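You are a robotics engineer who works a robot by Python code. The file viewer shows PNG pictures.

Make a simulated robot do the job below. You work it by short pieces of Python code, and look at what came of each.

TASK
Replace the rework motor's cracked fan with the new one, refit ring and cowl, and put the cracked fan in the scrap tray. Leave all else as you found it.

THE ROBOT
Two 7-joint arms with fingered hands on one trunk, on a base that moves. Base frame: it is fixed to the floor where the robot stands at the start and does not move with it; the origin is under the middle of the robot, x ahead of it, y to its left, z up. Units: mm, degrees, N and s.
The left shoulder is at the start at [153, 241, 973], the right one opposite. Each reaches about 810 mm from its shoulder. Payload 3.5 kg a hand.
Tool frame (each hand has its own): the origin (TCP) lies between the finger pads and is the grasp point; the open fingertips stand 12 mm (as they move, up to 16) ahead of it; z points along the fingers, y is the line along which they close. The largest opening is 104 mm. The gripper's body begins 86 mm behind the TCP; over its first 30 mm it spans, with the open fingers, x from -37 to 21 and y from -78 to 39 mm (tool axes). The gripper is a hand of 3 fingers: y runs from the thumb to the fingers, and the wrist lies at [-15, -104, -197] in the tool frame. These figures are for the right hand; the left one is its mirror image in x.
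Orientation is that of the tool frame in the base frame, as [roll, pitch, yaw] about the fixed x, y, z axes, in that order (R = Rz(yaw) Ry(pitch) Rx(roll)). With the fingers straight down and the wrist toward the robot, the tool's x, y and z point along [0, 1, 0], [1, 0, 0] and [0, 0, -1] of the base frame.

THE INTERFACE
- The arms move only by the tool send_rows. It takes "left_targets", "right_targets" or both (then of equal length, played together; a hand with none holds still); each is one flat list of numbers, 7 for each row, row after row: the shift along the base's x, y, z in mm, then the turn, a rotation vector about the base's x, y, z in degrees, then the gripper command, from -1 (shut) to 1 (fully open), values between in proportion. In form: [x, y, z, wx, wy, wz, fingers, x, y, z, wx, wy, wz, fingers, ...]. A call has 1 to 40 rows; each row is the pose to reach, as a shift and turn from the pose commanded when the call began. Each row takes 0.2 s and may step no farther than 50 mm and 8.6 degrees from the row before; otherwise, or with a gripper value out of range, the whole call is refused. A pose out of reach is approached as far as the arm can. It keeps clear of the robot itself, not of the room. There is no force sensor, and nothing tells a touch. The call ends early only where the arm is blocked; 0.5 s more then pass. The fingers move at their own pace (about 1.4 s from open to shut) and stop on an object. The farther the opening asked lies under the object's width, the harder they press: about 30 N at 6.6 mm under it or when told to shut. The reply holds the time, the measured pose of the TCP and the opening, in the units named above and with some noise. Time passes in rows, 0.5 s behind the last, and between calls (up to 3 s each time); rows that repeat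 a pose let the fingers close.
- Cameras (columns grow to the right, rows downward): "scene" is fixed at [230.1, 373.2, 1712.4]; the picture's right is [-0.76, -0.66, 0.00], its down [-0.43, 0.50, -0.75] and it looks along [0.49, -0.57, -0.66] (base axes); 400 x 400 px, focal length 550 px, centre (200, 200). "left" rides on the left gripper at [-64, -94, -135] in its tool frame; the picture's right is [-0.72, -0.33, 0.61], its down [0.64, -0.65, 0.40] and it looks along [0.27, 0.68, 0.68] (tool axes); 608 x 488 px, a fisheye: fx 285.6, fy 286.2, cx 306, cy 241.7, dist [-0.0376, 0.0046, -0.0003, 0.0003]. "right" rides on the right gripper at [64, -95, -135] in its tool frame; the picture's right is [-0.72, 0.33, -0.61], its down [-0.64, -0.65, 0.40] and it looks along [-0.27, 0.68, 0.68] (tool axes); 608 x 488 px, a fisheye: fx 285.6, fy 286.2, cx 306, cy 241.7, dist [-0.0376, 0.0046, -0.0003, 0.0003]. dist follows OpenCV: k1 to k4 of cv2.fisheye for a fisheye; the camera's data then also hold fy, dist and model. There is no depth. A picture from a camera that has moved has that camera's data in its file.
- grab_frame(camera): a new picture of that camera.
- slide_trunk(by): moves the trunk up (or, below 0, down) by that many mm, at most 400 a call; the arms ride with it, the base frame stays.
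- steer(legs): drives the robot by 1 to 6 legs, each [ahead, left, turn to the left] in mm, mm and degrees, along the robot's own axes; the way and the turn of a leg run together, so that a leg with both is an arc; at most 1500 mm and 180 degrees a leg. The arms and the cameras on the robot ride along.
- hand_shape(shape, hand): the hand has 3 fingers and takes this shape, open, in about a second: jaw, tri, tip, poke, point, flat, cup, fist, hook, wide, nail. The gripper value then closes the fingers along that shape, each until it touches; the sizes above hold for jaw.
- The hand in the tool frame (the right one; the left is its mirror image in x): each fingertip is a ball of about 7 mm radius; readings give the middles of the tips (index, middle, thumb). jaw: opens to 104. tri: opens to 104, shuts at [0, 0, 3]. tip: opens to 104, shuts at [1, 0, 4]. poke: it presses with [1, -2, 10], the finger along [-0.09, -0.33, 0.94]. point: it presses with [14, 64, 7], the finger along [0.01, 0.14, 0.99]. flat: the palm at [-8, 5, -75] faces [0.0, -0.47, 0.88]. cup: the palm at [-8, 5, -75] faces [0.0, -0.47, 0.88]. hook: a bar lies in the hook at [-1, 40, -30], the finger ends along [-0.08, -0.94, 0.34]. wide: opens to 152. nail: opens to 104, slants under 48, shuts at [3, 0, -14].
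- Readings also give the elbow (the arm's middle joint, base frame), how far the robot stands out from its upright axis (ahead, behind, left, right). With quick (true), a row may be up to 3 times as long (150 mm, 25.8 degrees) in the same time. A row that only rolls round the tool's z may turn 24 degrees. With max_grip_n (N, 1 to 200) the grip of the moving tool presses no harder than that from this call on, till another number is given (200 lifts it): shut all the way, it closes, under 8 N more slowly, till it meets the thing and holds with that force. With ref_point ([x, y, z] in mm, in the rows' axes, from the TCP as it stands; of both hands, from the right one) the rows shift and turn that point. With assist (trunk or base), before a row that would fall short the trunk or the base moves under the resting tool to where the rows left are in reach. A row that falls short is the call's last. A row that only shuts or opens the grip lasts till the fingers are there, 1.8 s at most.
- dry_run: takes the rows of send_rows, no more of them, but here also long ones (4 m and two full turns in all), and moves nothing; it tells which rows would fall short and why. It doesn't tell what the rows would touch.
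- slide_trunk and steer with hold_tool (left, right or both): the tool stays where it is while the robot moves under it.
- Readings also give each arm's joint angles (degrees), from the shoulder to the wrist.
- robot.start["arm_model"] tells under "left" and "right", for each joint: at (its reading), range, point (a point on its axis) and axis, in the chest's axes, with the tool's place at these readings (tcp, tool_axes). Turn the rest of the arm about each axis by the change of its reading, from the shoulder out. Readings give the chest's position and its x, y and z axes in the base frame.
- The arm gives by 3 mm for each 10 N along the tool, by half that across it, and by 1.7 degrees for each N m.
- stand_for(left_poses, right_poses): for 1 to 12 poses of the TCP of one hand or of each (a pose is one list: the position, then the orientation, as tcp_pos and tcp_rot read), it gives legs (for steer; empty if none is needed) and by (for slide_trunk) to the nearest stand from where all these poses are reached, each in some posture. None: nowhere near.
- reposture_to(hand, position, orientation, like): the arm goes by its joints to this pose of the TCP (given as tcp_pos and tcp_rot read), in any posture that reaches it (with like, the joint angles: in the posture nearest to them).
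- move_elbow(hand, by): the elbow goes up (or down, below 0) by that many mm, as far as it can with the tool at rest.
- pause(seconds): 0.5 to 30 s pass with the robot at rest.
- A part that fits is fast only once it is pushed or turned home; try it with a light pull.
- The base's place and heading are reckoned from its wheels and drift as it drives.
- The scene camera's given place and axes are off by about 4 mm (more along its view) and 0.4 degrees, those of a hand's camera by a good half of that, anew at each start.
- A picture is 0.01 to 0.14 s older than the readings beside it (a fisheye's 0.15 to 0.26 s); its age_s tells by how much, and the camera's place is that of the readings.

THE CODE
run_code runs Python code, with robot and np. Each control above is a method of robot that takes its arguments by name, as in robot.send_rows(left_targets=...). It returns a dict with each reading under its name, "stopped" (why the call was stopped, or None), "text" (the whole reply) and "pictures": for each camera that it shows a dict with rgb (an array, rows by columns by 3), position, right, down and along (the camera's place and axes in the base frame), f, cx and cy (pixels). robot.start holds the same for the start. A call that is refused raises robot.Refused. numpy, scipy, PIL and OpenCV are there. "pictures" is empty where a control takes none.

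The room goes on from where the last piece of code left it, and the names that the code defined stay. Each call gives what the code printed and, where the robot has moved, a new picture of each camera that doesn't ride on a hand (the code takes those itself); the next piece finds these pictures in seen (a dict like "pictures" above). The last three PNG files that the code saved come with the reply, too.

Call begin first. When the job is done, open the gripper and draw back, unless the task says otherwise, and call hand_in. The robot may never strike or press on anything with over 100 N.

Request:
begin()

```text
The code runs in /workdir/runs/start0.
time_s: 0.0
left_tcp_pos: [531.3, 226.9, 1129.7]
left_tcp_rot: [-180.0, 0.0, 89.9]
left_finger_gap: 103.8
left_shape: jaw
left_fingertips: [[-5.9, 57.9, 3.0], [10.5, 59.0, 4.6], [0.2, -58.8, 1.6]]
left_joint angles: [145.9, 40.4, -62.9, 91.1, 88.0, -115.2, 49.7]
left_elbow: [348.2, 415.9, 1122.4]
right_tcp_pos: [482.9, -299.6, 1154.0]
right_tcp_rot: [-180.0, 0.0, 90.0]
right_finger_gap: 103.7
right_shape: jaw
right_fingertips: [[5.8, 58.1, 2.7], [-10.8, 59.3, 4.1], [0.0, -59.0, 1.5]]
right_joint angles: [158.9, 52.0, -72.4, 91.6, 97.5, -115.2, 42.2]
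right_elbow: [288.2, -461.4, 1130.0]
trunk travel left (down, up): [-75.0, 679.0]
robot x, y, heading: [0.6, 2.4, 0.1]
stands out: [607.0, 240.0, 492.0, 533.0]
chest position: [134.7, 0.3, 981.1]
chest axes: [[0.9282, 0.0, -0.3722], [0.0, 1.0, 0.0], [0.3722, 0.0, 0.9282]]
at 0 s; pictures: scene
```

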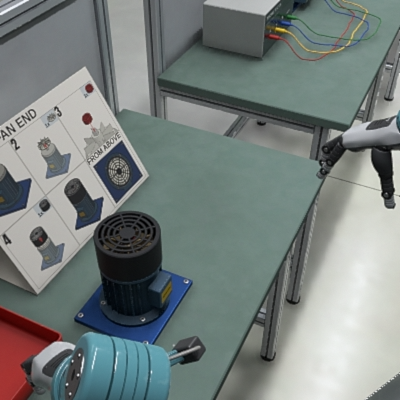

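```python
from PIL import Image
import json
print({k:v for k,v in robot.start.items() if k not in ('pictures','text')})
def save(p,name,scale=1):
    im=Image.fromarray(p['rgb'])
    if scale!=1: im=im.resize((int(im.width*scale),int(im.height*scale)),Image.LANCZOS)
    im.save(name)
for c in ['left','right','scene']:
    r=robot.grab_frame(camera=c)
    p=r['pictures'][c]
    print({k:v for k,v in p.items() if k!='rgb'})
    save(p,c+'.png',2 if c!='scene' else 2.5)
```

```text
{'stopped': None, 'time_s': 0.0, 'left_tcp_pos': [531.3, 226.9, 1129.7], 'left_tcp_rot': [-180.0, 0.0, 89.9], 'left_finger_gap': 103.8, 'left_shape': 'jaw', 'left_fingertips': [[-5.9, 57.9, 3.0], [10.5, 59.0, 4.6], [0.2, -58.8, 1.6]], 'left_joint angles': [145.9, 40.4, -62.9, 91.1, 88.0, -115.2, 49.7], 'left_elbow': [348.2, 415.9, 1122.4], 'right_tcp_pos': [482.9, -299.6, 1154.0], 'right_tcp_rot': [-180.0, 0.0, 90.0], 'right_finger_gap': 103.7, 'right_shape': 'jaw', 'right_fingertips': [[5.8, 58.1, 2.7], [-10.8, 59.3, 4.1], [0.0, -59.0, 1.5]], 'right_joint angles': [158.9, 52.0, -72.4, 91.6, 97.5, -115.2, 42.2], 'right_elbow': [288.2, -461.4, 1130.0], 'trunk travel left (down, up)': [-75.0, 679.0], 'robot x, y, heading': [0.6, 2.4, 0.1], 'stands out': [607.0, 240.0, 492.0, 533.0], 'chest position': [134.7, 0.3, 981.1], 'chest axes': [[0.9282, 0.0, -0.3722], [0.0, 1.0, 0.0], [0.3722, 0.0, 0.9282]], 'arm_model': {'left': {'at': [145.89, 40.42, -62.94, 91.09, 88.02, -115.17, 49.69], 'range': [[-66.0, 170.0], [-23.0, 147.0], [-147.0, 147.0], [2.0, 144.0], [-164.0, 164.0], [-115.0, 115.0], [-172.0, 172.0]], 'point': [[20.0, 173.5, 0.0], [20.0, 240.5, 0.0], [58.6, 299.2, 57.0], [147.2, 416.6, 211.2], [154.0, 373.4, 293.9], [142.5, 242.7, 430.4], [189.5, 242.7, 402.0]], 'axis': [[0.0, -1.0, 0.0], [-0.828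, 0.0, 0.5608], [-0.4269, -0.6484, -0.6303], [0.9028, -0.3464, -0.2551], [0.0611, 0.6902, -0.7211], [-0.3944, -0.6469, -0.6526], [-0.8558, 0.0, 0.5173]], 'slides': [False, False, False, False, False, False, False], 'tcp': [312.8, 227.6, 286.2], 'tool_axes': [[0.0, 1.0, 0.0], [0.9282, 0.0, 0.3722], [0.3722, 0.0, -0.9282]]}, 'right': {'at': [158.87, 51.98, -72.4, 91.59, 97.55, -115.17, 42.22], 'range': [[-66.0, 170.0], [-23.0, 147.0], [-147.0, 147.0], [2.0, 144.0], [-164.0, 164.0], [-115.0, 115.0], [-172.0, 172.0]], 'point': [[20.0, -173.5, 0.0], [20.0, -240.5, 0.0], [40.1, -311.8, 52.0], [86.7, -461.2, 196.5], [91.5, -429.2, 284.3], [88.1, -313.9, 434.5], [135.2, -313.9, 406.1]], 'axis': [[0.0, -1.0, 0.0], [0.9328, 0.0, -0.3605], [0.2221, -0.7878, 0.5746], [-0.975, -0.1863, 0.1214], [-0.0176, 0.6088, 0.7931], [0.3478, -0.74, 0.5757], [0.8559, -0.0001, -0.5171]], 'slides': [False, False, False, False, False, False, False], 'tcp': [258.5, -298.8, 290.3], 'tool_axes': [[-0.0004, 1.0, -0.0007], [0.9281, 0.0006, 0.3723], [0.3723, -0.0005, -0.9281]]}}}
{'position': array([ 436.7,  163.5, 1265.4]), 'right': array([-0.328 , -0.7188, -0.613 ]), 'down': array([-0.6519,  0.6419, -0.4038]), 'along': array([ 0.6837,  0.2672, -0.6791]), 'f': 285.6, 'cx': 306.0, 'cy': 241.7, 'fy': 286.2, 'dist': array([-0.0376,  0.0046, -0.0003,  0.0003]), 'model': 'fisheye', 'age_s': 0.225}
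{'position': array([ 387.4, -236.8, 1289.5]), 'right': array([ 0.327 , -0.7189,  0.6133]), 'down': array([-0.6515, -0.6416, -0.4048]), 'along': array([ 0.6845, -0.2672, -0.6782]), 'f': 285.6, 'cx': 306.0, 'cy': 241.7, 'fy': 286.2, 'dist': array([-0.0376,  0.0046, -0.0003,  0.0003]), 'model': 'fisheye', 'age_s': 0.182}
{'position': array([ 230.1,  373.2, 1712.4]), 'right': array([-0.7552, -0.6555,  0.    ]), 'down': array([-0.4306,  0.4961, -0.754 ]), 'along': array([ 0.4943, -0.5694, -0.6569]), 'f': 549.5, 'cx': 200.0, 'cy': 200.0, 'age_s': 0.111}
at 0 s; pictures: left.png, right.png, scene.png
```

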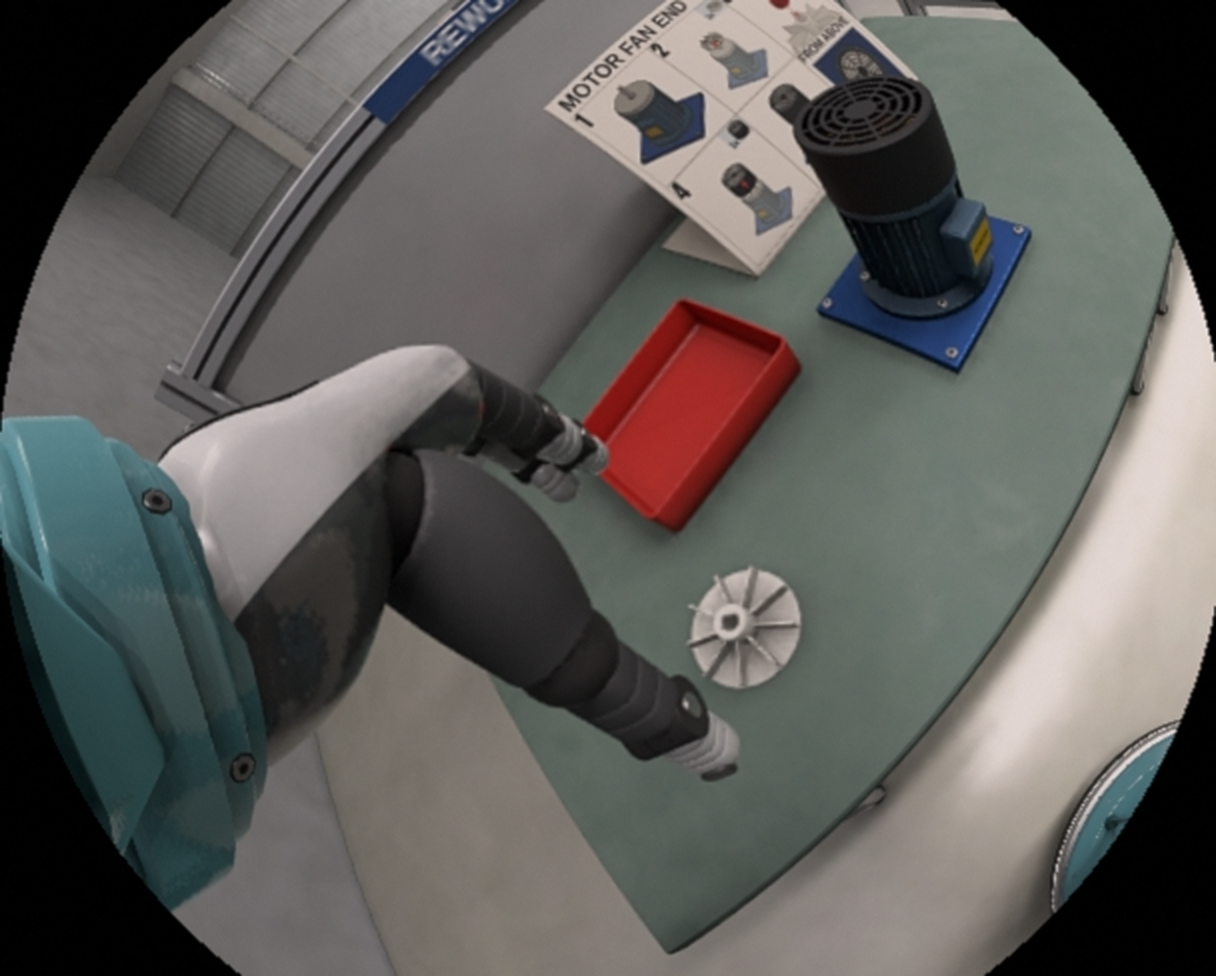

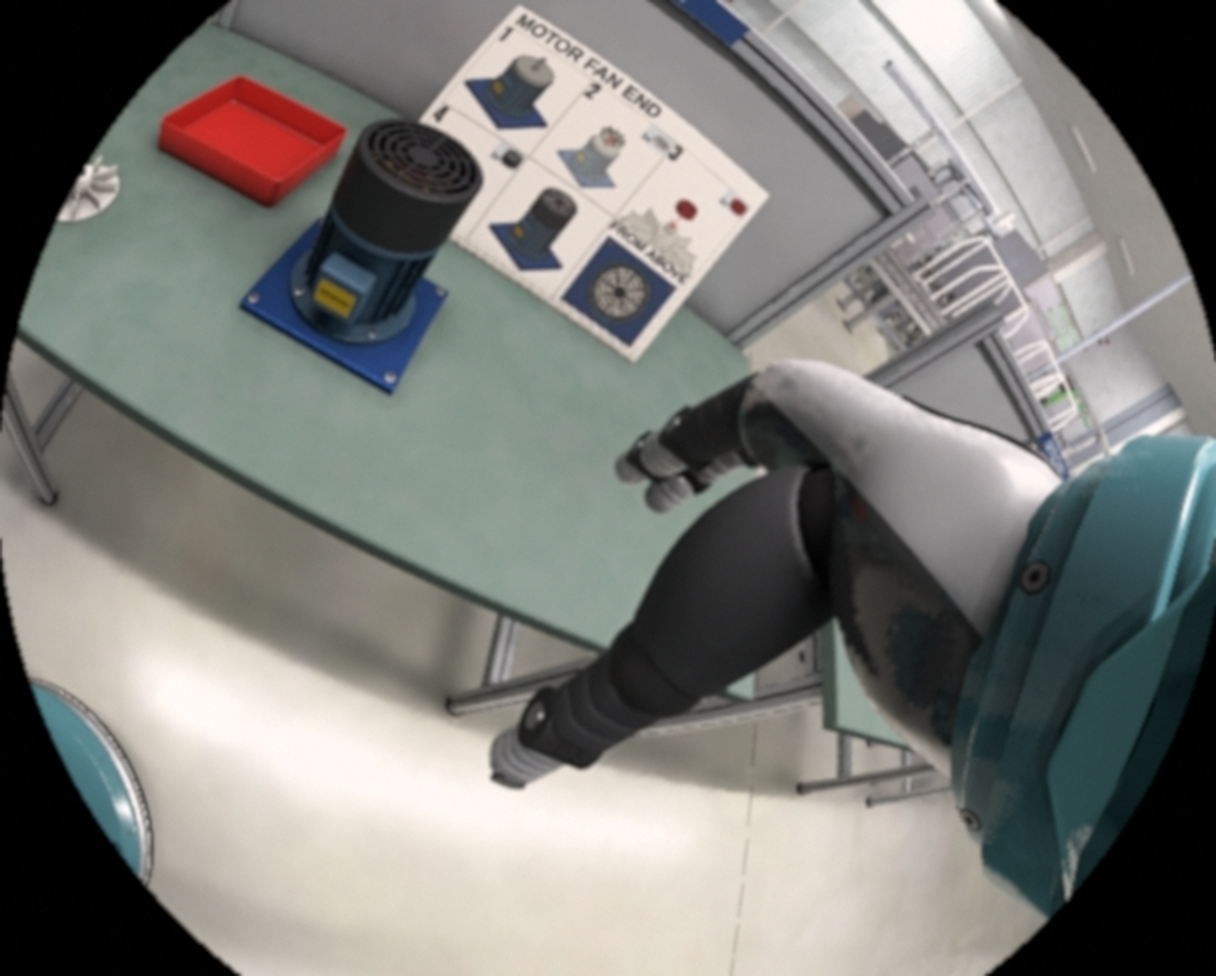

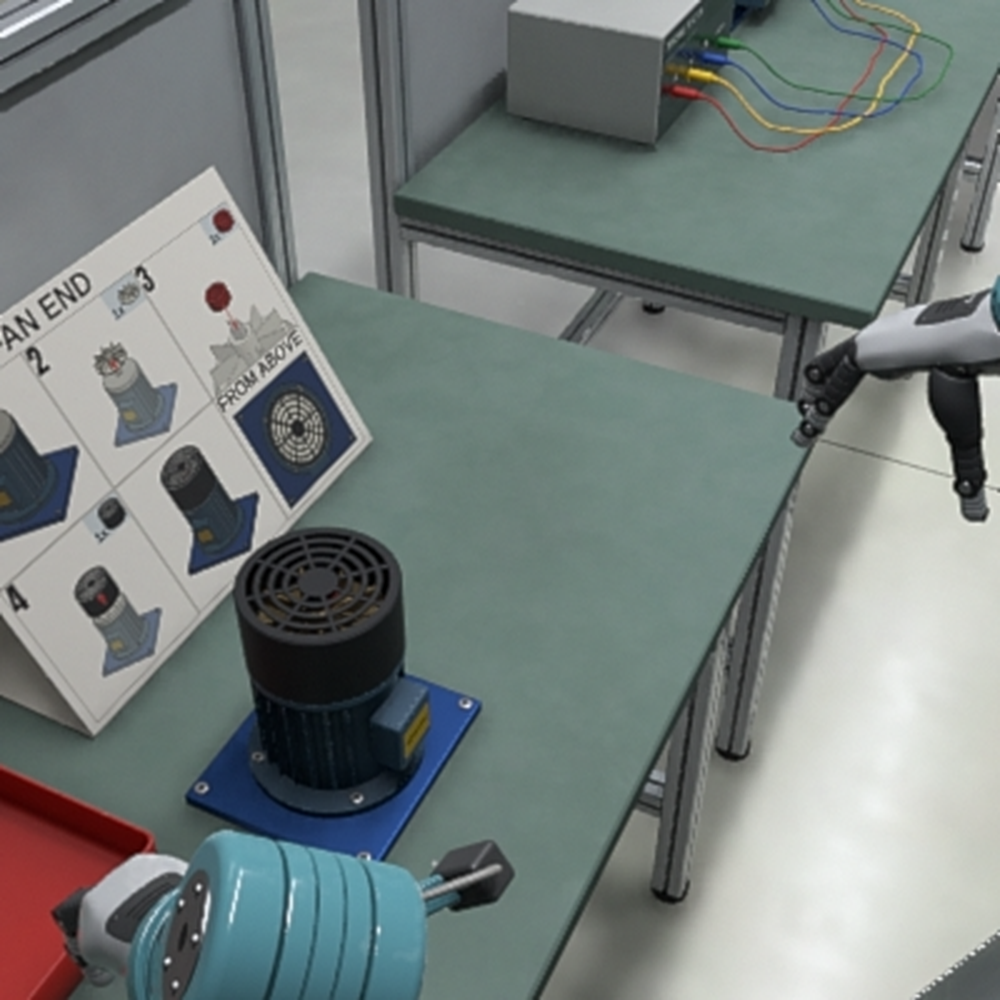

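```python
import cv2
from scipy.spatial.transform import Rotation as Rot
from PIL import ImageDraw
def ray(p,u,v):
    if p.get('model')=='fisheye':
        x=(u-p['cx'])/p['f']; y=(v-p['cy'])/p['fy']
        td=np.hypot(x,y); th=td
        k=p['dist']
        for _ in range(20):
            th=th-(th*(1+k[0]*th**2+k[1]*th**4+k[2]*th**6+k[3]*th**8)-td)/(1+3*k[0]*th**2+5*k[1]*th**4+7*k[2]*th**6+9*k[3]*th**8)
        s=np.sin(th)/td if td>1e-9 else 1
        d=np.array([x*s,y*s,np.cos(th)])
    else:
        d=np.array([(u-p['cx'])/p['f'],(v-p['cy'])/p['f'],1.0])
    D=d[0]*np.array(p['right'])+d[1]*np.array(p['down'])+d[2]*np.array(p['along'])
    return np.array(p['position'],float),D/np.linalg.norm(D)
def proj(p,X):
    X=np.atleast_2d(np.array(X,float))-np.array(p['position'])
    x=X@np.array(p['right']);y=X@np.array(p['down']);z=X@np.array(p['along'])
    if p.get('model')=='fisheye':
        r=np.hypot(x,y); th=np.arctan2(r,z);k=p['dist']
        td=th*(1+k[0]*th**2+k[1]*th**4+k[2]*th**6+k[3]*th**8)
        r=np.maximum(r,1e-9)
        return np.stack([p['cx']+p['f']*td*x/r,p['cy']+p['fy']*td*y/r],-1).squeeze()
    return np.stack([p['cx']+p['f']*x/z,p['cy']+p['f']*y/z],-1).squeeze()
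def tri(obs):
    A=np.zeros((3,3));b=np.zeros(3);rs=[]
    for p,u,v in obs:
        o,d=ray(p,u,v);M=np.eye(3)-np.outer(d,d);A+=M;b+=M@o;rs.append((o,d))
    X=np.linalg.solve(A,b)
    return X.round(1),[round(float(np.linalg.norm(np.cross(X-o,d))),1) for o,d in rs]
def onz(p,u,v,z):
    o,d=ray(p,u,v);return o+d*(z-o[2])/d[2]
def grab(c):
    return robot.grab_frame(camera=c)['pictures'][c]
L0=grab('left');R0=grab('right');S0=grab('scene')
def crop(p,box,scale,name):
    im=Image.fromarray(p['rgb']).crop(box); im=im.resize((int(im.width*scale),int(im.height*scale)),Image.BICUBIC); im.save(name)
print('cowl top',tri([(L0,860/2,109/2),(R0,422/2,157/2),(S0,319/2.5,580/2.5)]))
print('plate near left bolt',tri([(L0,951/2,352/2),(R0,253/2,298/2),(S0,366/2.5,857/2.5)]))
print('plate near right bolt',tri([(L0,1019/2,230/2),(R0,390/2,378/2),(S0,465/2.5,703/2.5)]))
print('plate far left bolt',tri([(L0,827/2,302/2),(S0,201/2.5,789/2.5)]))
print('tray corner',tri([(L0,800/2,367/2),(R0,272/2,202/2)]))
print('fan hub',tri([(L0,730/2,621/2),(R0,92/2,172/2)]))
print('board',tri([(L0,545/2,105/2),(R0,518/2,5/2)]),tri([(S0,214/2.5,167/2.5),(R0,769/2,192/2)]),tri([(S0,372/2.5,439/2.5),(R0,635/2,360/2)]),tri([(S0,93/2.5,736/2.5),(L0,757/2,275/2)]))
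```

```text
cowl top (array([ 773. ,  -60. , 1044.3]), [3.7, 3.2, 0.6])
plate near left bolt (array([684.7,  -0.9, 865.5]), [3.4, 1.9, 1.5])
plate near right bolt (array([ 726.6, -156.9,  865.2]), [3.0, 2.4, 1.2])
plate far left bolt (array([809. ,  43. , 883.2]), [2.4, 2.4])
tray corner (array([796. , 101.9, 858. ]), [0.4, 0.4])
fan hub (array([639.6, 283.9, 863.9]), [4.0, 4.0])
board (array([1074.8,   89.3, 1122.8]), [5.6, 5.6]) (array([1172.3, -316.6, 1121.9]), [0.6, 0.6]) (array([1033. , -356.2,  855.7]), [0.6, 0.6]) (array([917.5,  62.1, 874.6]), [2.2, 2.2])
at 0 s; pictures: none, as the robot has not moved
```

```python
for (u,v) in [(672,950),(880,780),(1050,565),(1170,265)]:
    print('L edge',onz(L0,u/2,v/2,852).round())
for (u,v) in [(20,330),(300,520),(600,645)]:
    print('R edge',onz(R0,u/2,v/2,852).round())
for (u,v) in [(530,995),(815,420),(305,275)]:
    print('S edge',onz(S0,u/2.5,v/2.5,852).round())
for (u,v) in [(681,300),(783,337),(672,530),(580,425)]:
    print('tray',onz(L0,u/2,v/2,890).round())
for (u,v) in [(745,567),(801,620),(745,688),(689,635)]:
    print('fan',onz(L0,u/2,v/2,855).round())
crop(S0,(0,60,160,300),5,'a.png')
crop(R0,(200,0,400,190),5,'b.png')
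crop(L0,(260,0,480,150),5,'c.png')
```

```text
L edge [407. 462. 852.]
L edge [461. 247. 852.]
L edge [506.  62. 852.]
L edge [ 590. -242.  852.]
R edge [484. 148. 852.]
R edge [ 563. -184.  852.]
R edge [ 651. -474.  852.]
S edge [529.  -2. 852.]
S edge [ 716. -678.  852.]
S edge [1314. -526.  852.]
tray [957. 140. 890.]
tray [808.  97. 890.]
tray [724. 281. 890.]
tray [915. 314. 890.]
fan [671. 252. 855.]
fan [602. 236. 855.]
fan [583. 302. 855.]
fan [652. 324. 855.]
at 0 s; pictures: a.png, b.png, c.png
```

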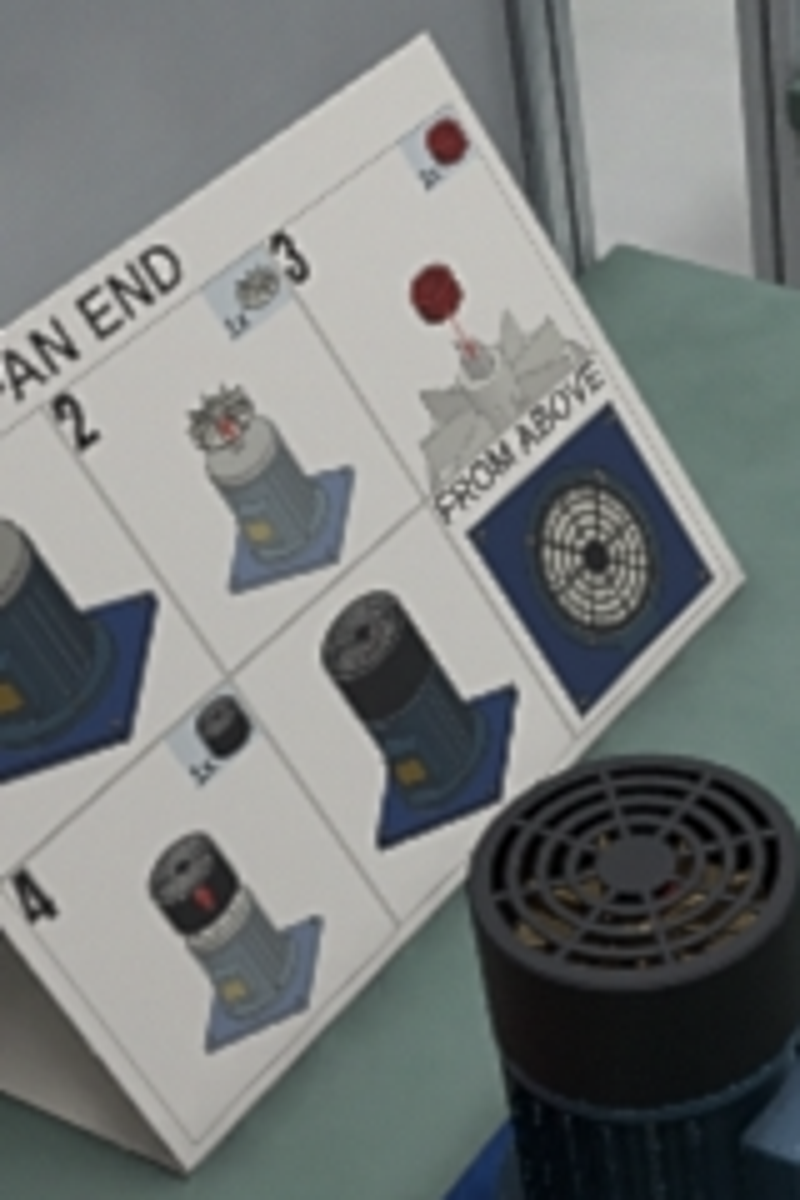

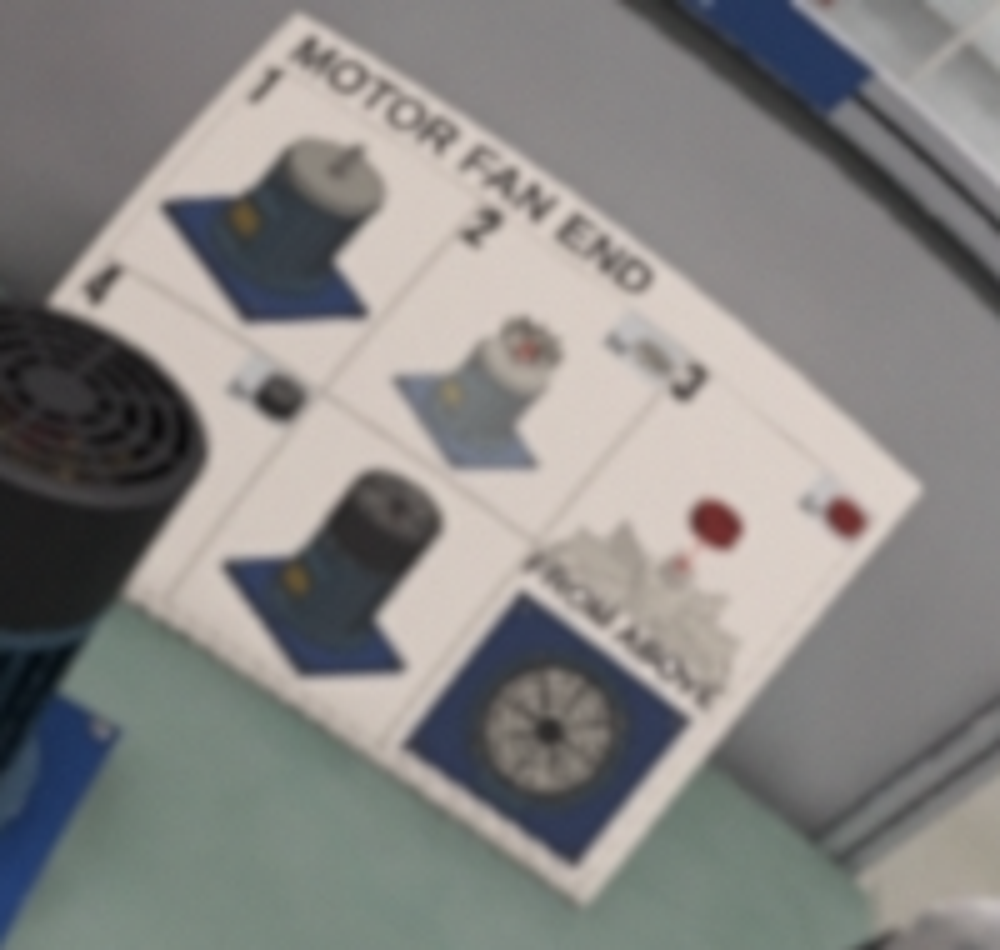

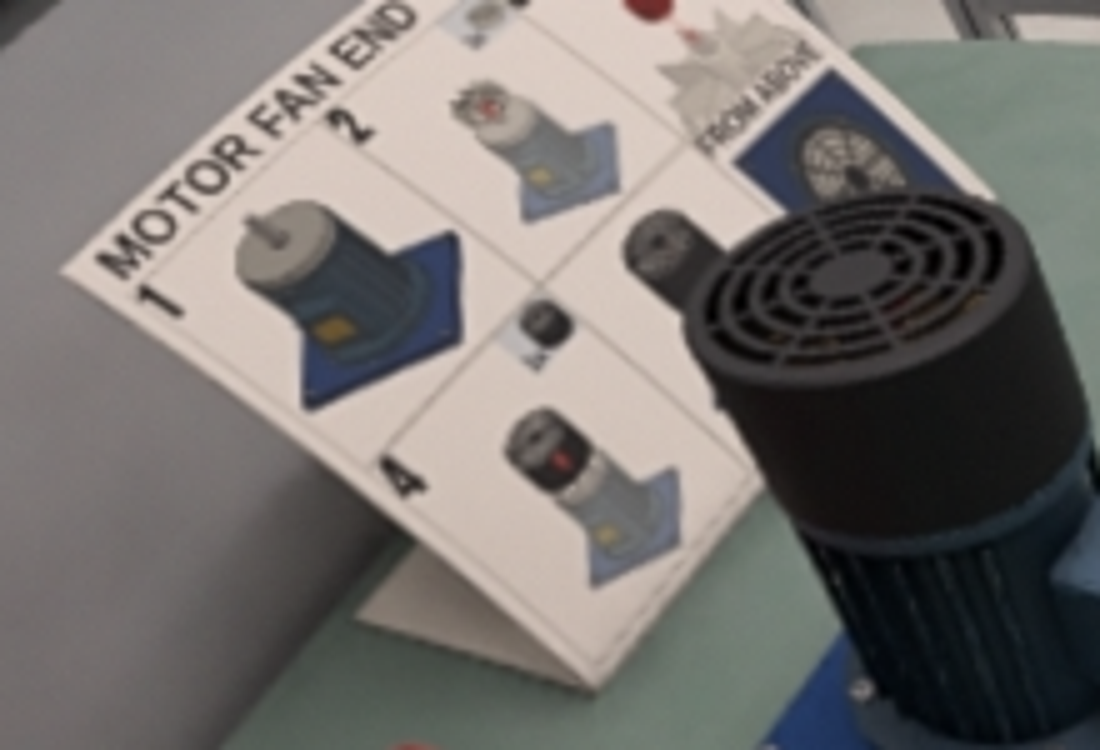

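```python
def show(r,keys=None):
    for k in ['stopped','time_s','left_tcp_pos','left_tcp_rot','left_finger_gap','left_joint angles','left_elbow','right_tcp_pos','right_tcp_rot','right_finger_gap','right_joint angles','right_elbow','trunk travel left (down, up)','robot x, y, heading','stands out','chest position','chest axes']:
        if k in r and (keys is None or any(q in k for q in keys) or k=='stopped'): print(k,r[k])
r=robot.slide_trunk(by=300)
show(r)
print(r['text'])
L1=grab('left');R1=grab('right');save(L1,'left.png',2);save(R1,'right.png',2)
```

```text
stopped None
time_s 4.5
left_tcp_pos [531.6, 227.2, 1430.4]
left_tcp_rot [-179.8, 0.2, 90.0]
left_finger_gap 103.8
left_joint angles [117.0, 25.6, -49.4, 66.6, 62.5, -114.6, 30.4]
left_elbow [300.6, 350.8, 1403.6]
right_tcp_pos [482.2, -298.7, 1453.7]
right_tcp_rot [-179.7, 0.0, 90.1]
right_finger_gap 103.7
right_joint angles [125.1, 38.6, -57.5, 71.5, 75.3, -115.4, 28.1]
right_elbow [256.2, -414.0, 1419.5]
trunk travel left (down, up) [-375.0, 379.0]
robot x, y, heading [0.7, 2.4, 0.1]
stands out [607.0, 240.0, 428.0, 484.0]
chest position [27.3, 0.7, 1279.6]
chest axes [[0.997, 0.0, -0.0771], [0.0, 1.0, -0.0001], [0.0771, 0.0001, 0.997]]
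time_s: 4.5
left_tcp_pos: [531.6, 227.2, 1430.4]
left_tcp_rot: [-179.8, 0.2, 90.0]
left_finger_gap: 103.8
left_shape: jaw
left_fingertips: [[-5.9, 57.9, 3.0], [10.5, 59.0, 4.6], [0.2, -58.8, 1.6]]
left_joint angles: [117.0, 25.6, -49.4, 66.6, 62.5, -114.6, 30.4]
left_elbow: [300.6, 350.8, 1403.6]
right_tcp_pos: [482.2, -298.7, 1453.7]
right_tcp_rot: [-179.7, 0.0, 90.1]
right_finger_gap: 103.7
right_shape: jaw
right_fingertips: [[5.8, 58.1, 2.7], [-10.8, 59.3, 4.1], [0.0, -59.0, 1.5]]
right_joint angles: [125.1, 38.6, -57.5, 71.5, 75.3, -115.4, 28.1]
right_elbow: [256.2, -414.0, 1419.5]
trunk travel left (down, up): [-375.0, 379.0]
robot x, y, heading: [0.7, 2.4, 0.1]
stands out: [607.0, 240.0, 428.0, 484.0]
chest position: [27.3, 0.7, 1279.6]
chest axes: [[0.997, 0.0, -0.0771], [0.0, 1.0, -0.0001], [0.0771, 0.0001, 0.997]]
at 4 s; pictures: scene, left.png, right.png
```

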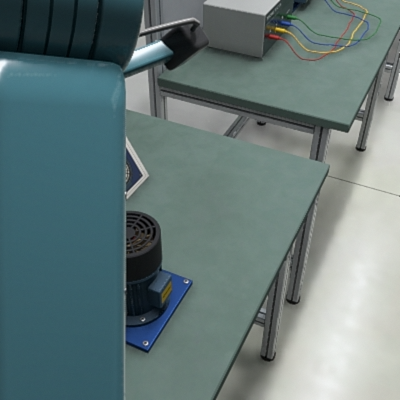

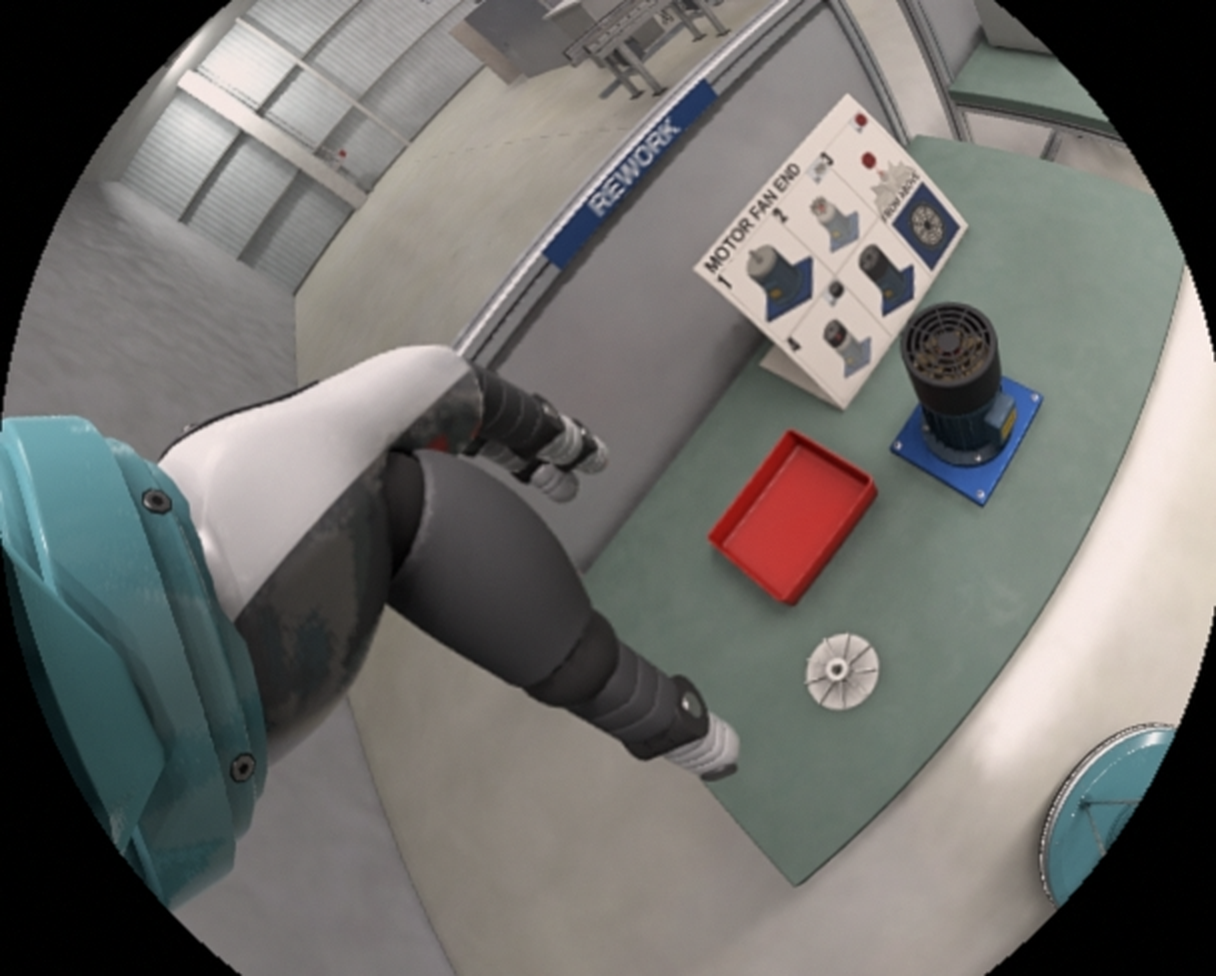

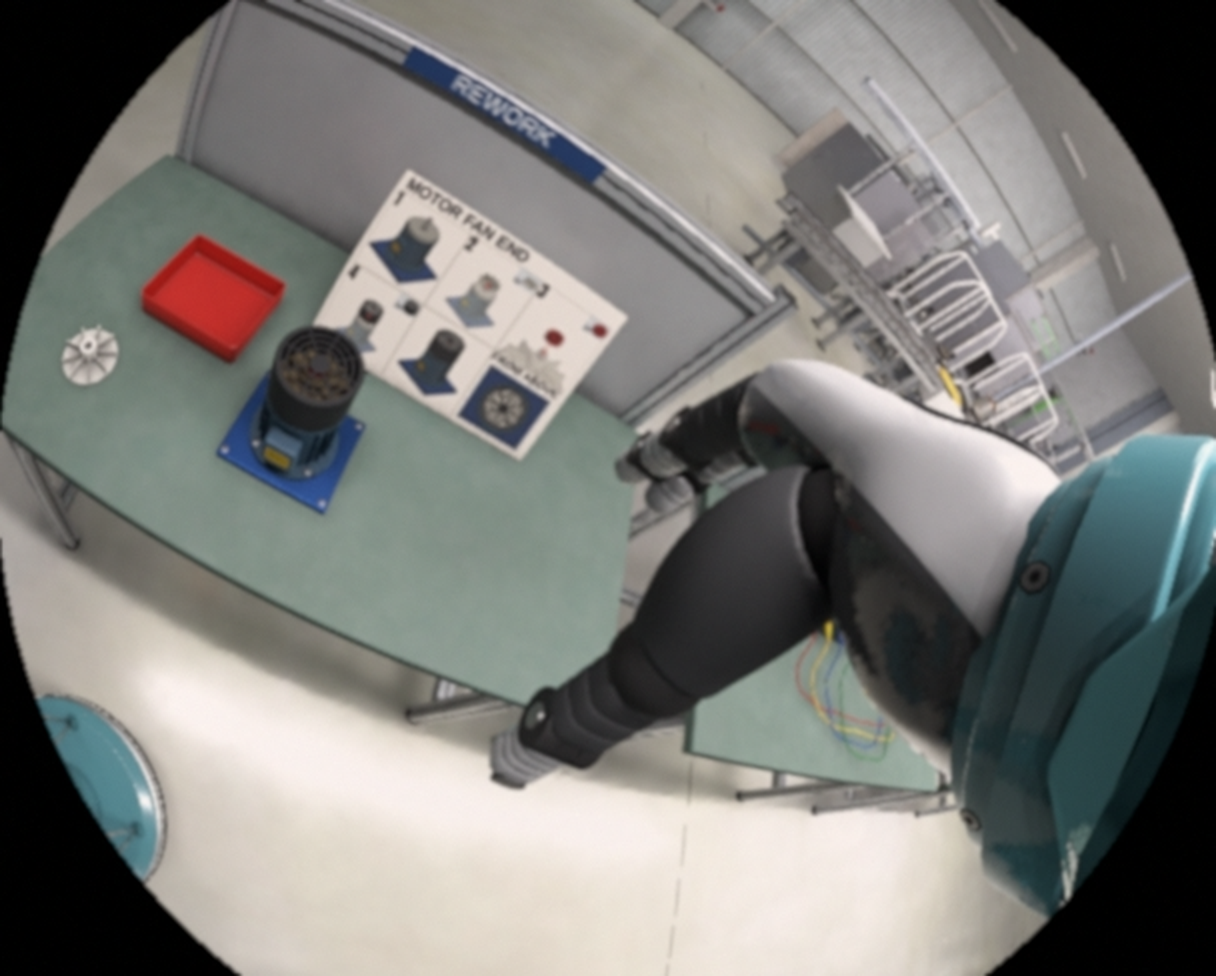

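```python
r=robot.steer(legs=[[0,0,15.3],[190,-240,0]])
show(r)
L2=grab('left');R2=grab('right');save(L2,'left.png',2);save(R2,'right.png',2)
```

```text
stopped None
time_s 8.1
left_tcp_pos [694.5, 185.3, 1430.2]
left_tcp_rot [-179.8, 0.2, 105.6]
left_finger_gap 103.8
left_joint angles [117.1, 25.6, -49.4, 66.6, 62.5, -114.6, 30.3]
left_elbow [438.7, 243.7, 1405.7]
right_tcp_pos [789.3, -334.0, 1453.5]
right_tcp_rot [-180.0, 0.0, 105.8]
right_finger_gap 103.7
right_joint angles [125.2, 38.6, -57.4, 71.6, 75.2, -115.3, 28.2]
right_elbow [603.2, -504.6, 1418.5]
trunk travel left (down, up) [-373.0, 381.0]
robot x, y, heading [244.5, -177.2, 15.5]
stands out [607.0, 240.0, 428.0, 484.0]
chest position [271.7, -168.7, 1279.0]
chest axes [[0.9599, 0.2698, -0.0767], [-0.2706, 0.9627, -0.0001], [0.0738, 0.0209, 0.9971]]
at 8 s; pictures: scene, left.png, right.png
```

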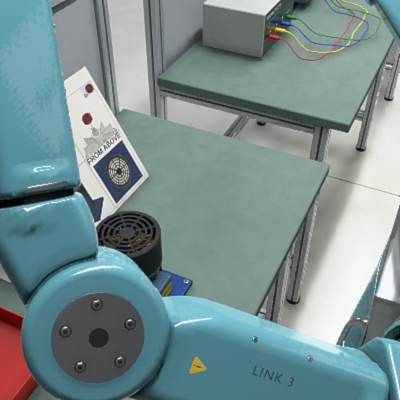

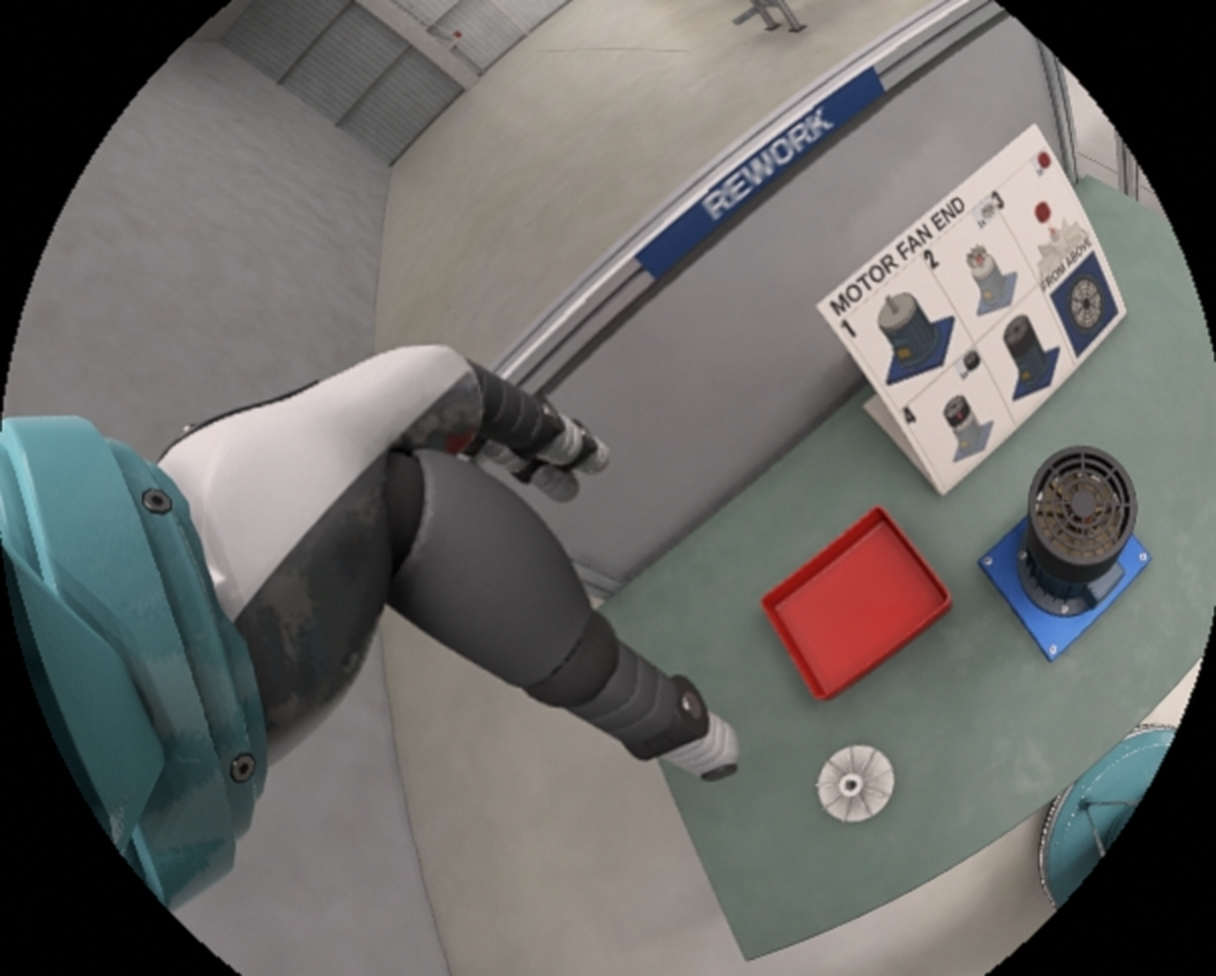

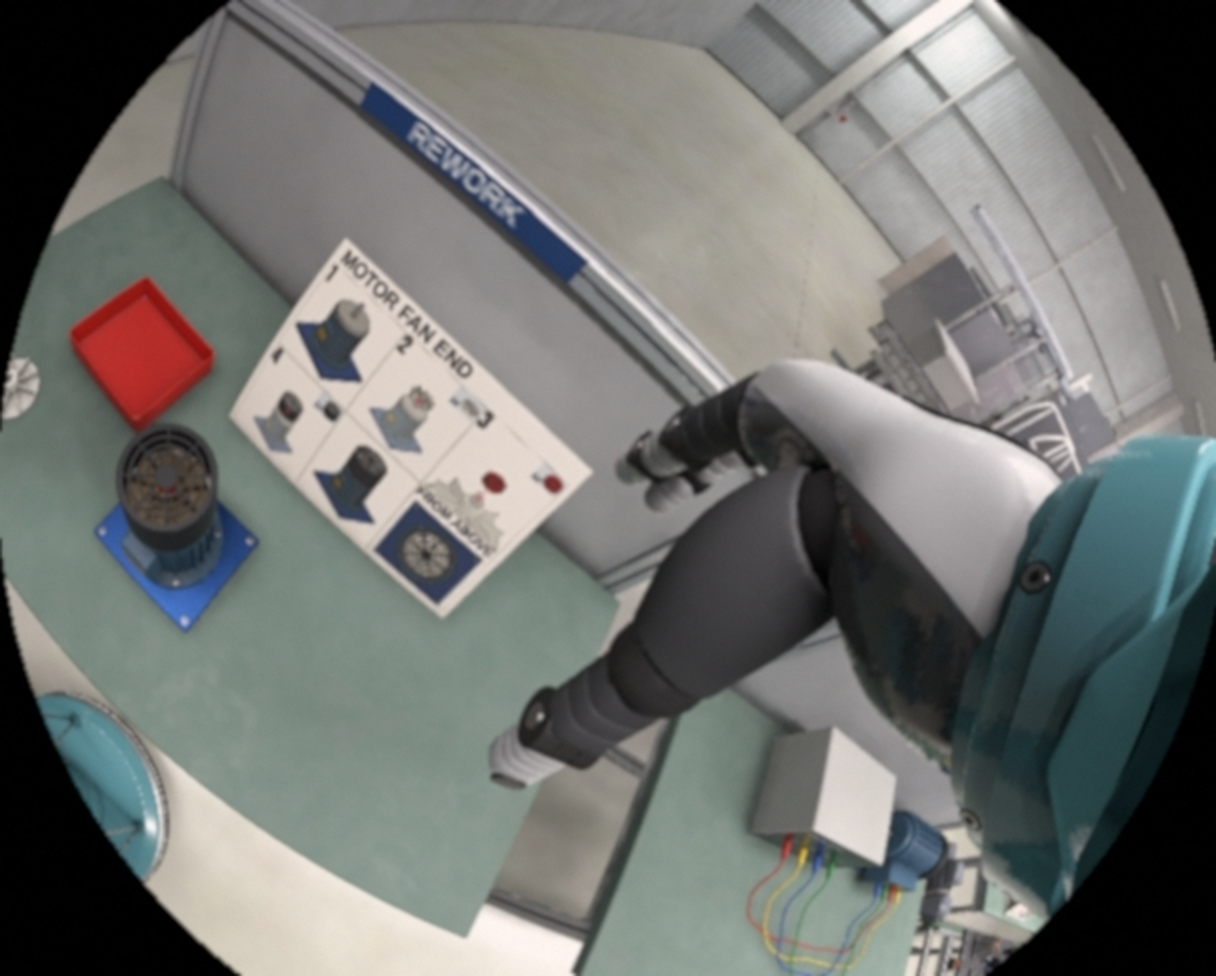

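```python
def Rm(rpy): return Rot.from_euler('xyz',rpy,degrees=True).as_matrix()
def rpy(R): return Rot.from_matrix(R).as_euler('xyz',degrees=True)
def Rz(a): return Rot.from_euler('z',a,degrees=True).as_matrix()
def Rv(v): return Rot.from_rotvec(np.array(v,float),degrees=True).as_matrix()
RD=Rm([180,0,90])
def down(yaw): return Rz(yaw)@RD   # yaw = heading of the tool's y axis
HD=15.5
nn=np.array([np.cos(np.radians(HD)),np.sin(np.radians(HD)),0]); ll=np.array([-nn[1],nn[0],0]); zz=np.array([0,0,1.])
def shot(c,n=4):
    rs=[robot.grab_frame(camera=c) for _ in range(n)]
    ps=[r['pictures'][c] for r in rs]
    p=dict(ps[-1]); p['rgb']=np.mean([q['rgb'].astype(float) for q in ps],0).round().astype(np.uint8)
    p['position']=np.mean([q['position'] for q in ps],0)
    M=Rot.from_matrix([np.stack([q['right'],q['down'],q['along']],1) for q in ps]).mean().as_matrix()
    p['right'],p['down'],p['along']=M[:,0],M[:,1],M[:,2]
    p['cam']=c
    for h in ['left','right']:
        p[h+'_p']=np.mean([r[h+'_tcp_pos'] for r in rs],0)
        p[h+'_R']=Rot.from_matrix([Rm(r[h+'_tcp_rot']) for r in rs]).mean().as_matrix()
        p[h+'_tips']=np.mean([r[h+'_fingertips'] for r in rs],0)
    p['r']=rs[-1]
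    return p
def meas(h,n=4):
    rs=[robot.grab_frame(camera='scene') for _ in range(n)]
    return np.mean([r[h+'_tcp_pos'] for r in rs],0),Rot.from_matrix([Rm(r[h+'_tcp_rot']) for r in rs]).mean().as_matrix()
CMD={}; GR={'left':1.0,'right':1.0}
def sync(h):
    CMD[h]=meas(h)
def mkrows(h,wps,step=30,astep=7,start=None):
    p0,R0_=CMD[h]; rows=[]; pc,Rc=p0,R0_; g=GR[h]
    for w in wps:
        p=pc if w[0] is None else np.array(w[0],float); R=Rc if w[1] is None else w[1]
        if len(w)>2 and w[2] is not None: g=w[2]
        rv=Rot.from_matrix(R@Rc.T).as_rotvec(degrees=True)
        n=int(max(1,np.ceil(np.linalg.norm(p-pc)/step-1e-6),np.ceil(np.linalg.norm(rv)/astep-1e-6)))
        for i in range(1,n+1):
            rows.append((pc+(p-pc)*i/n,Rv(rv*i/n)@Rc,g))
        pc,Rc=p,R
    return rows
def flat(h,rows):
    p0,R0_=CMD[h];o=[]
    for p,R,g in rows: o+=list(map(float,p-p0))+list(map(float,Rot.from_matrix(R@R0_.T).as_rotvec(degrees=True)))+[float(g)]
    return o
def dry(h,wps):
    r=robot.dry_run(**{h+'_targets':flat(h,mkrows(h,wps,step=1000,astep=90))});print(r['text']);return r
def go(h,wps,step=30,astep=7,quiet=False,**kw):
    global last
    rows=mkrows(h,wps,step,astep)
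    while rows:
        ch,rows=rows[:40],rows[40:]
        r=robot.send_rows(**{h+'_targets':flat(h,ch)},**kw); last=r
        GR[h]=ch[-1][2]
        if r['stopped']:
            print('STOPPED',r['stopped']); print(r['text']); sync(h); return r
        CMD[h]=(ch[-1][0],ch[-1][1])
    if not quiet:
        e=np.array(r[h+'_tcp_pos'])-CMD[h][0]; ea=Rot.from_matrix(Rm(r[h+'_tcp_rot'])@CMD[h][1].T).as_rotvec(degrees=True)
        print(h,r[h+'_tcp_pos'],r[h+'_tcp_rot'],'gap',r[h+'_finger_gap'],'err',e.round(1),ea.round(1),'q',r[h+'_joint angles'],'t',r['time_s'])
    return r
def vcam(p,target,half,size=900,up=None):
    o=np.array(p['position'],float);a=np.array(target,float)-o;d=np.linalg.norm(a);a/=d
    if up is None: up=zz if abs(a[2])<0.97 else nn
    rt=np.cross(a,up);rt/=np.linalg.norm(rt);dn=np.cross(a,rt)
    f=size/2/(half/d)
    u,v=np.meshgrid(np.arange(size),np.arange(size))
    D=a+((u-size/2)/f)[...,None]*rt+((v-size/2)/f)[...,None]*dn
    uv=proj(p,(o+D*100).reshape(-1,3)).reshape(size,size,2).astype(np.float32)
    img=cv2.remap(p['rgb'],uv[...,0],uv[...,1],cv2.INTER_CUBIC)
    return dict(rgb=img,position=o,right=rt,down=dn,along=a,f=f,cx=size/2,cy=size/2)
def gam(img,g=0.7): return (255*(img/255.)**g).astype(np.uint8)
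def sv(v,name,g=1.0,curves=(),pts=()):
    im=Image.fromarray(gam(v['rgb'],g)); d=ImageDraw.Draw(im)
    for c in curves:
        for q in np.atleast_2d(proj(v,c)): d.ellipse([q[0]-1,q[1]-1,q[0]+1,q[1]+1],fill=(0,255,0))
    for c in pts:
        q=proj(v,c); d.line([q[0]-6,q[1],q[0]+6,q[1]],fill=(255,0,255)); d.line([q[0],q[1]-6,q[0],q[1]+6],fill=(255,0,255))
    im.save(name)
def circ(c,r,n=60,R=np.eye(3)):
    t=np.linspace(0,2*np.pi,n,endpoint=False)
    return np.array(c)+r*(np.cos(t)[:,None]*R[:,0]+np.sin(t)[:,None]*R[:,1])
sync('left');sync('right')
print(CMD)
print(tri([(L2,1084/2,502/2),(R2,168/2,476/2)]))
dry('left',[([720,120,1200],down(HD))])
dry('left',[([760,-20,1200],down(HD-30))])
dry('left',[([773,-60,1020],down(HD))])
dry('left',[([630,280,870],down(HD))])
dry('left',[([830,200,890],down(HD))])
dry('right',[([773,-60,1020],down(HD))])
dry('right',[([730,-330,880],down(HD))])
```

```text
Traceback (most recent call last):
  File "code6", line 82, in <module>
    sync('left');sync('right')
    ~~~~^^^^^^^^
  File "code6", line 29, in sync
    CMD[h]=meas(h)
           ~~~~^^^
  File "code6", line 26, in meas
    return np.mean([r[h+'_tcp_pos'] for r in rs],0),Rot.from_matrix([Rm(r[h+'_tcp_rot']) for r in rs]).mean().as_matrix()
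                    ~^^^^^^^^^^^^^^
KeyError: 'left_tcp_pos'
at 8 s; pictures: none, as the robot has not moved
```

```python
r=robot.grab_frame(camera='left');print(r.keys());print(r['text'])
for i in range(4): print(grab('left')['position'],grab('left')['along'])
for i in range(4):
    r=robot.pause(seconds=0.5); print(r['time_s'],r['left_tcp_pos'],r['left_tcp_rot'],r['right_tcp_pos'],r['right_tcp_rot'],r['robot x, y, heading'], grab('left')['position'])
```

```text
dict_keys(['stopped', 'text', 'taken', 'pictures'])
taken
[ 621.9   99.1 1567.4] [ 0.5852  0.4414 -0.6802]
[ 621.9   99.1 1567.4] [ 0.5852  0.4414 -0.6802]
[ 621.9   99.1 1567.4] [ 0.5852  0.4414 -0.6802]
[ 621.9   99.1 1567.4] [ 0.5852  0.4414 -0.6802]
8.6 [694.7, 185.1, 1430.3] [-179.8, 0.2, 105.6] [789.5, -334.3, 1453.5] [-180.0, 0.0, 105.8] [244.6, -177.3, 15.5] [ 622.1   98.8 1567.4]
9.1 [694.7, 185.1, 1430.3] [-179.8, 0.2, 105.6] [789.5, -334.3, 1453.5] [-180.0, 0.0, 105.8] [244.6, -177.3, 15.5] [ 622.1   98.8 1567.4]
9.6 [694.6, 185.1, 1430.3] [-179.8, 0.2, 105.6] [789.5, -334.3, 1453.5] [-180.0, 0.0, 105.8] [244.6, -177.3, 15.5] [ 622.1   98.8 1567.4]
10.1 [694.6, 185.1, 1430.3] [-179.8, 0.2, 105.6] [789.5, -334.3, 1453.5] [-180.0, 0.0, 105.8] [244.6, -177.3, 15.5] [ 622.    98.8 1567.4]
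at 10 s; pictures: scene
```

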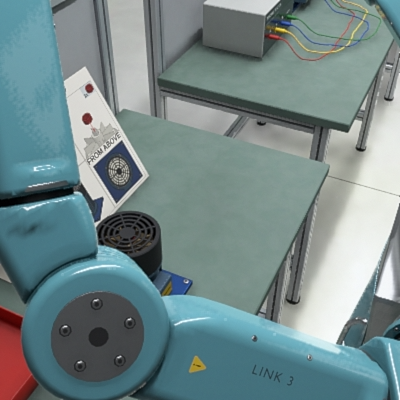

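```python
def meas(h):
    r=robot.pause(seconds=0.5)
    return np.array(r[h+'_tcp_pos']),Rm(r[h+'_tcp_rot'])
def shot(c,n=3):
    r=robot.pause(seconds=0.5)
    ps=[grab(c) for _ in range(n)]
    p=dict(ps[-1]); p['rgb']=np.mean([q['rgb'].astype(float) for q in ps],0).round().astype(np.uint8)
    p['cam']=c
    for h in ['left','right']:
        p[h+'_p']=np.array(r[h+'_tcp_pos']); p[h+'_R']=Rm(r[h+'_tcp_rot']); p[h+'_tips']=np.array(r[h+'_fingertips'])
    p['r']=r
    return p
a=grab('left')['rgb'].astype(float);b=grab('left')['rgb'].astype(float);print('noise',(a-b).std())
sync('left');sync('right')
print(tri([(L2,1084/2,502/2),(R2,168/2,476/2)]))
dry('left',[([720,120,1200],down(HD))])
dry('left',[([760,-20,1200],down(HD-30))])
dry('left',[([773,-60,1020],down(HD))])
dry('left',[([630,280,870],down(HD))])
dry('left',[([830,200,890],down(HD))])
dry('right',[([773,-60,1020],down(HD))])
dry('right',[([730,-330,880],down(HD))])
```

```text
noise 1.7448021686022246
(array([ 775.6,  -61.9, 1041.3]), [2.4, 2.4])
every row is in reach
left fingertips at the last pose, as now bent (base frame): [[778.0, 130.0, 1197.0], [774.0, 147.0, 1196.0], [664.0, 105.0, 1198.0]]
every row is in reach
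left fingertips at the last pose, as now bent (base frame): [[815.0, -40.0, 1197.0], [820.0, -23.0, 1196.0], [703.0, -5.0, 1198.0]]
every row is in reach
left fingertips at the last pose, as now bent (base frame): [[831.0, -50.0, 1017.0], [827.0, -33.0, 1016.0], [717.0, -75.0, 1018.0]]
every row is in reach
left fingertips at the last pose, as now bent (base frame): [[688.0, 290.0, 867.0], [684.0, 307.0, 866.0], [574.0, 265.0, 868.0]]
every row is in reach
left fingertips at the last pose, as now bent (base frame): [[888.0, 210.0, 887.0], [884.0, 227.0, 886.0], [774.0, 185.0, 888.0]]
every row is in reach
right fingertips at the last pose, as now bent (base frame): [[828.0, -38.0, 1017.0], [833.0, -55.0, 1016.0], [717.0, -75.0, 1018.0]]
every row is in reach
right fingertips at the last pose, as now bent (base frame): [[785.0, -308.0, 877.0], [790.0, -325.0, 876.0], [674.0, -345.0, 878.0]]
at 11 s; pictures: scene
```

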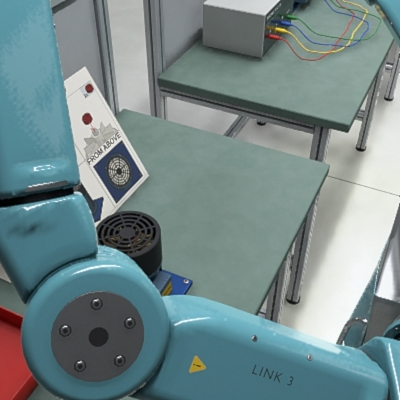

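```python
go('left',[([800,60,1260],down(HD-10)),([860,-40,1190],down(HD-25))],step=40)
P1=shot('left',5)
save(P1,'left.png',2)
sv(vcam(P1,[1050,-135,990],270,1100),'a.png')
sv(vcam(P1,[775,-61,1020],110,900),'b.png',0.7)
```

```text
left [859.3, -39.3, 1187.9] [179.9, 0.0, 80.6] gap 103.8 err [-0.7  0.7 -2.1] [-0.  -0.1  0.1] q [98.0, -0.4, -70.0, 50.9, 64.4, -73.9, 24.9] t 13.6
at 14 s; pictures: scene, left.png, a.png, b.png
```

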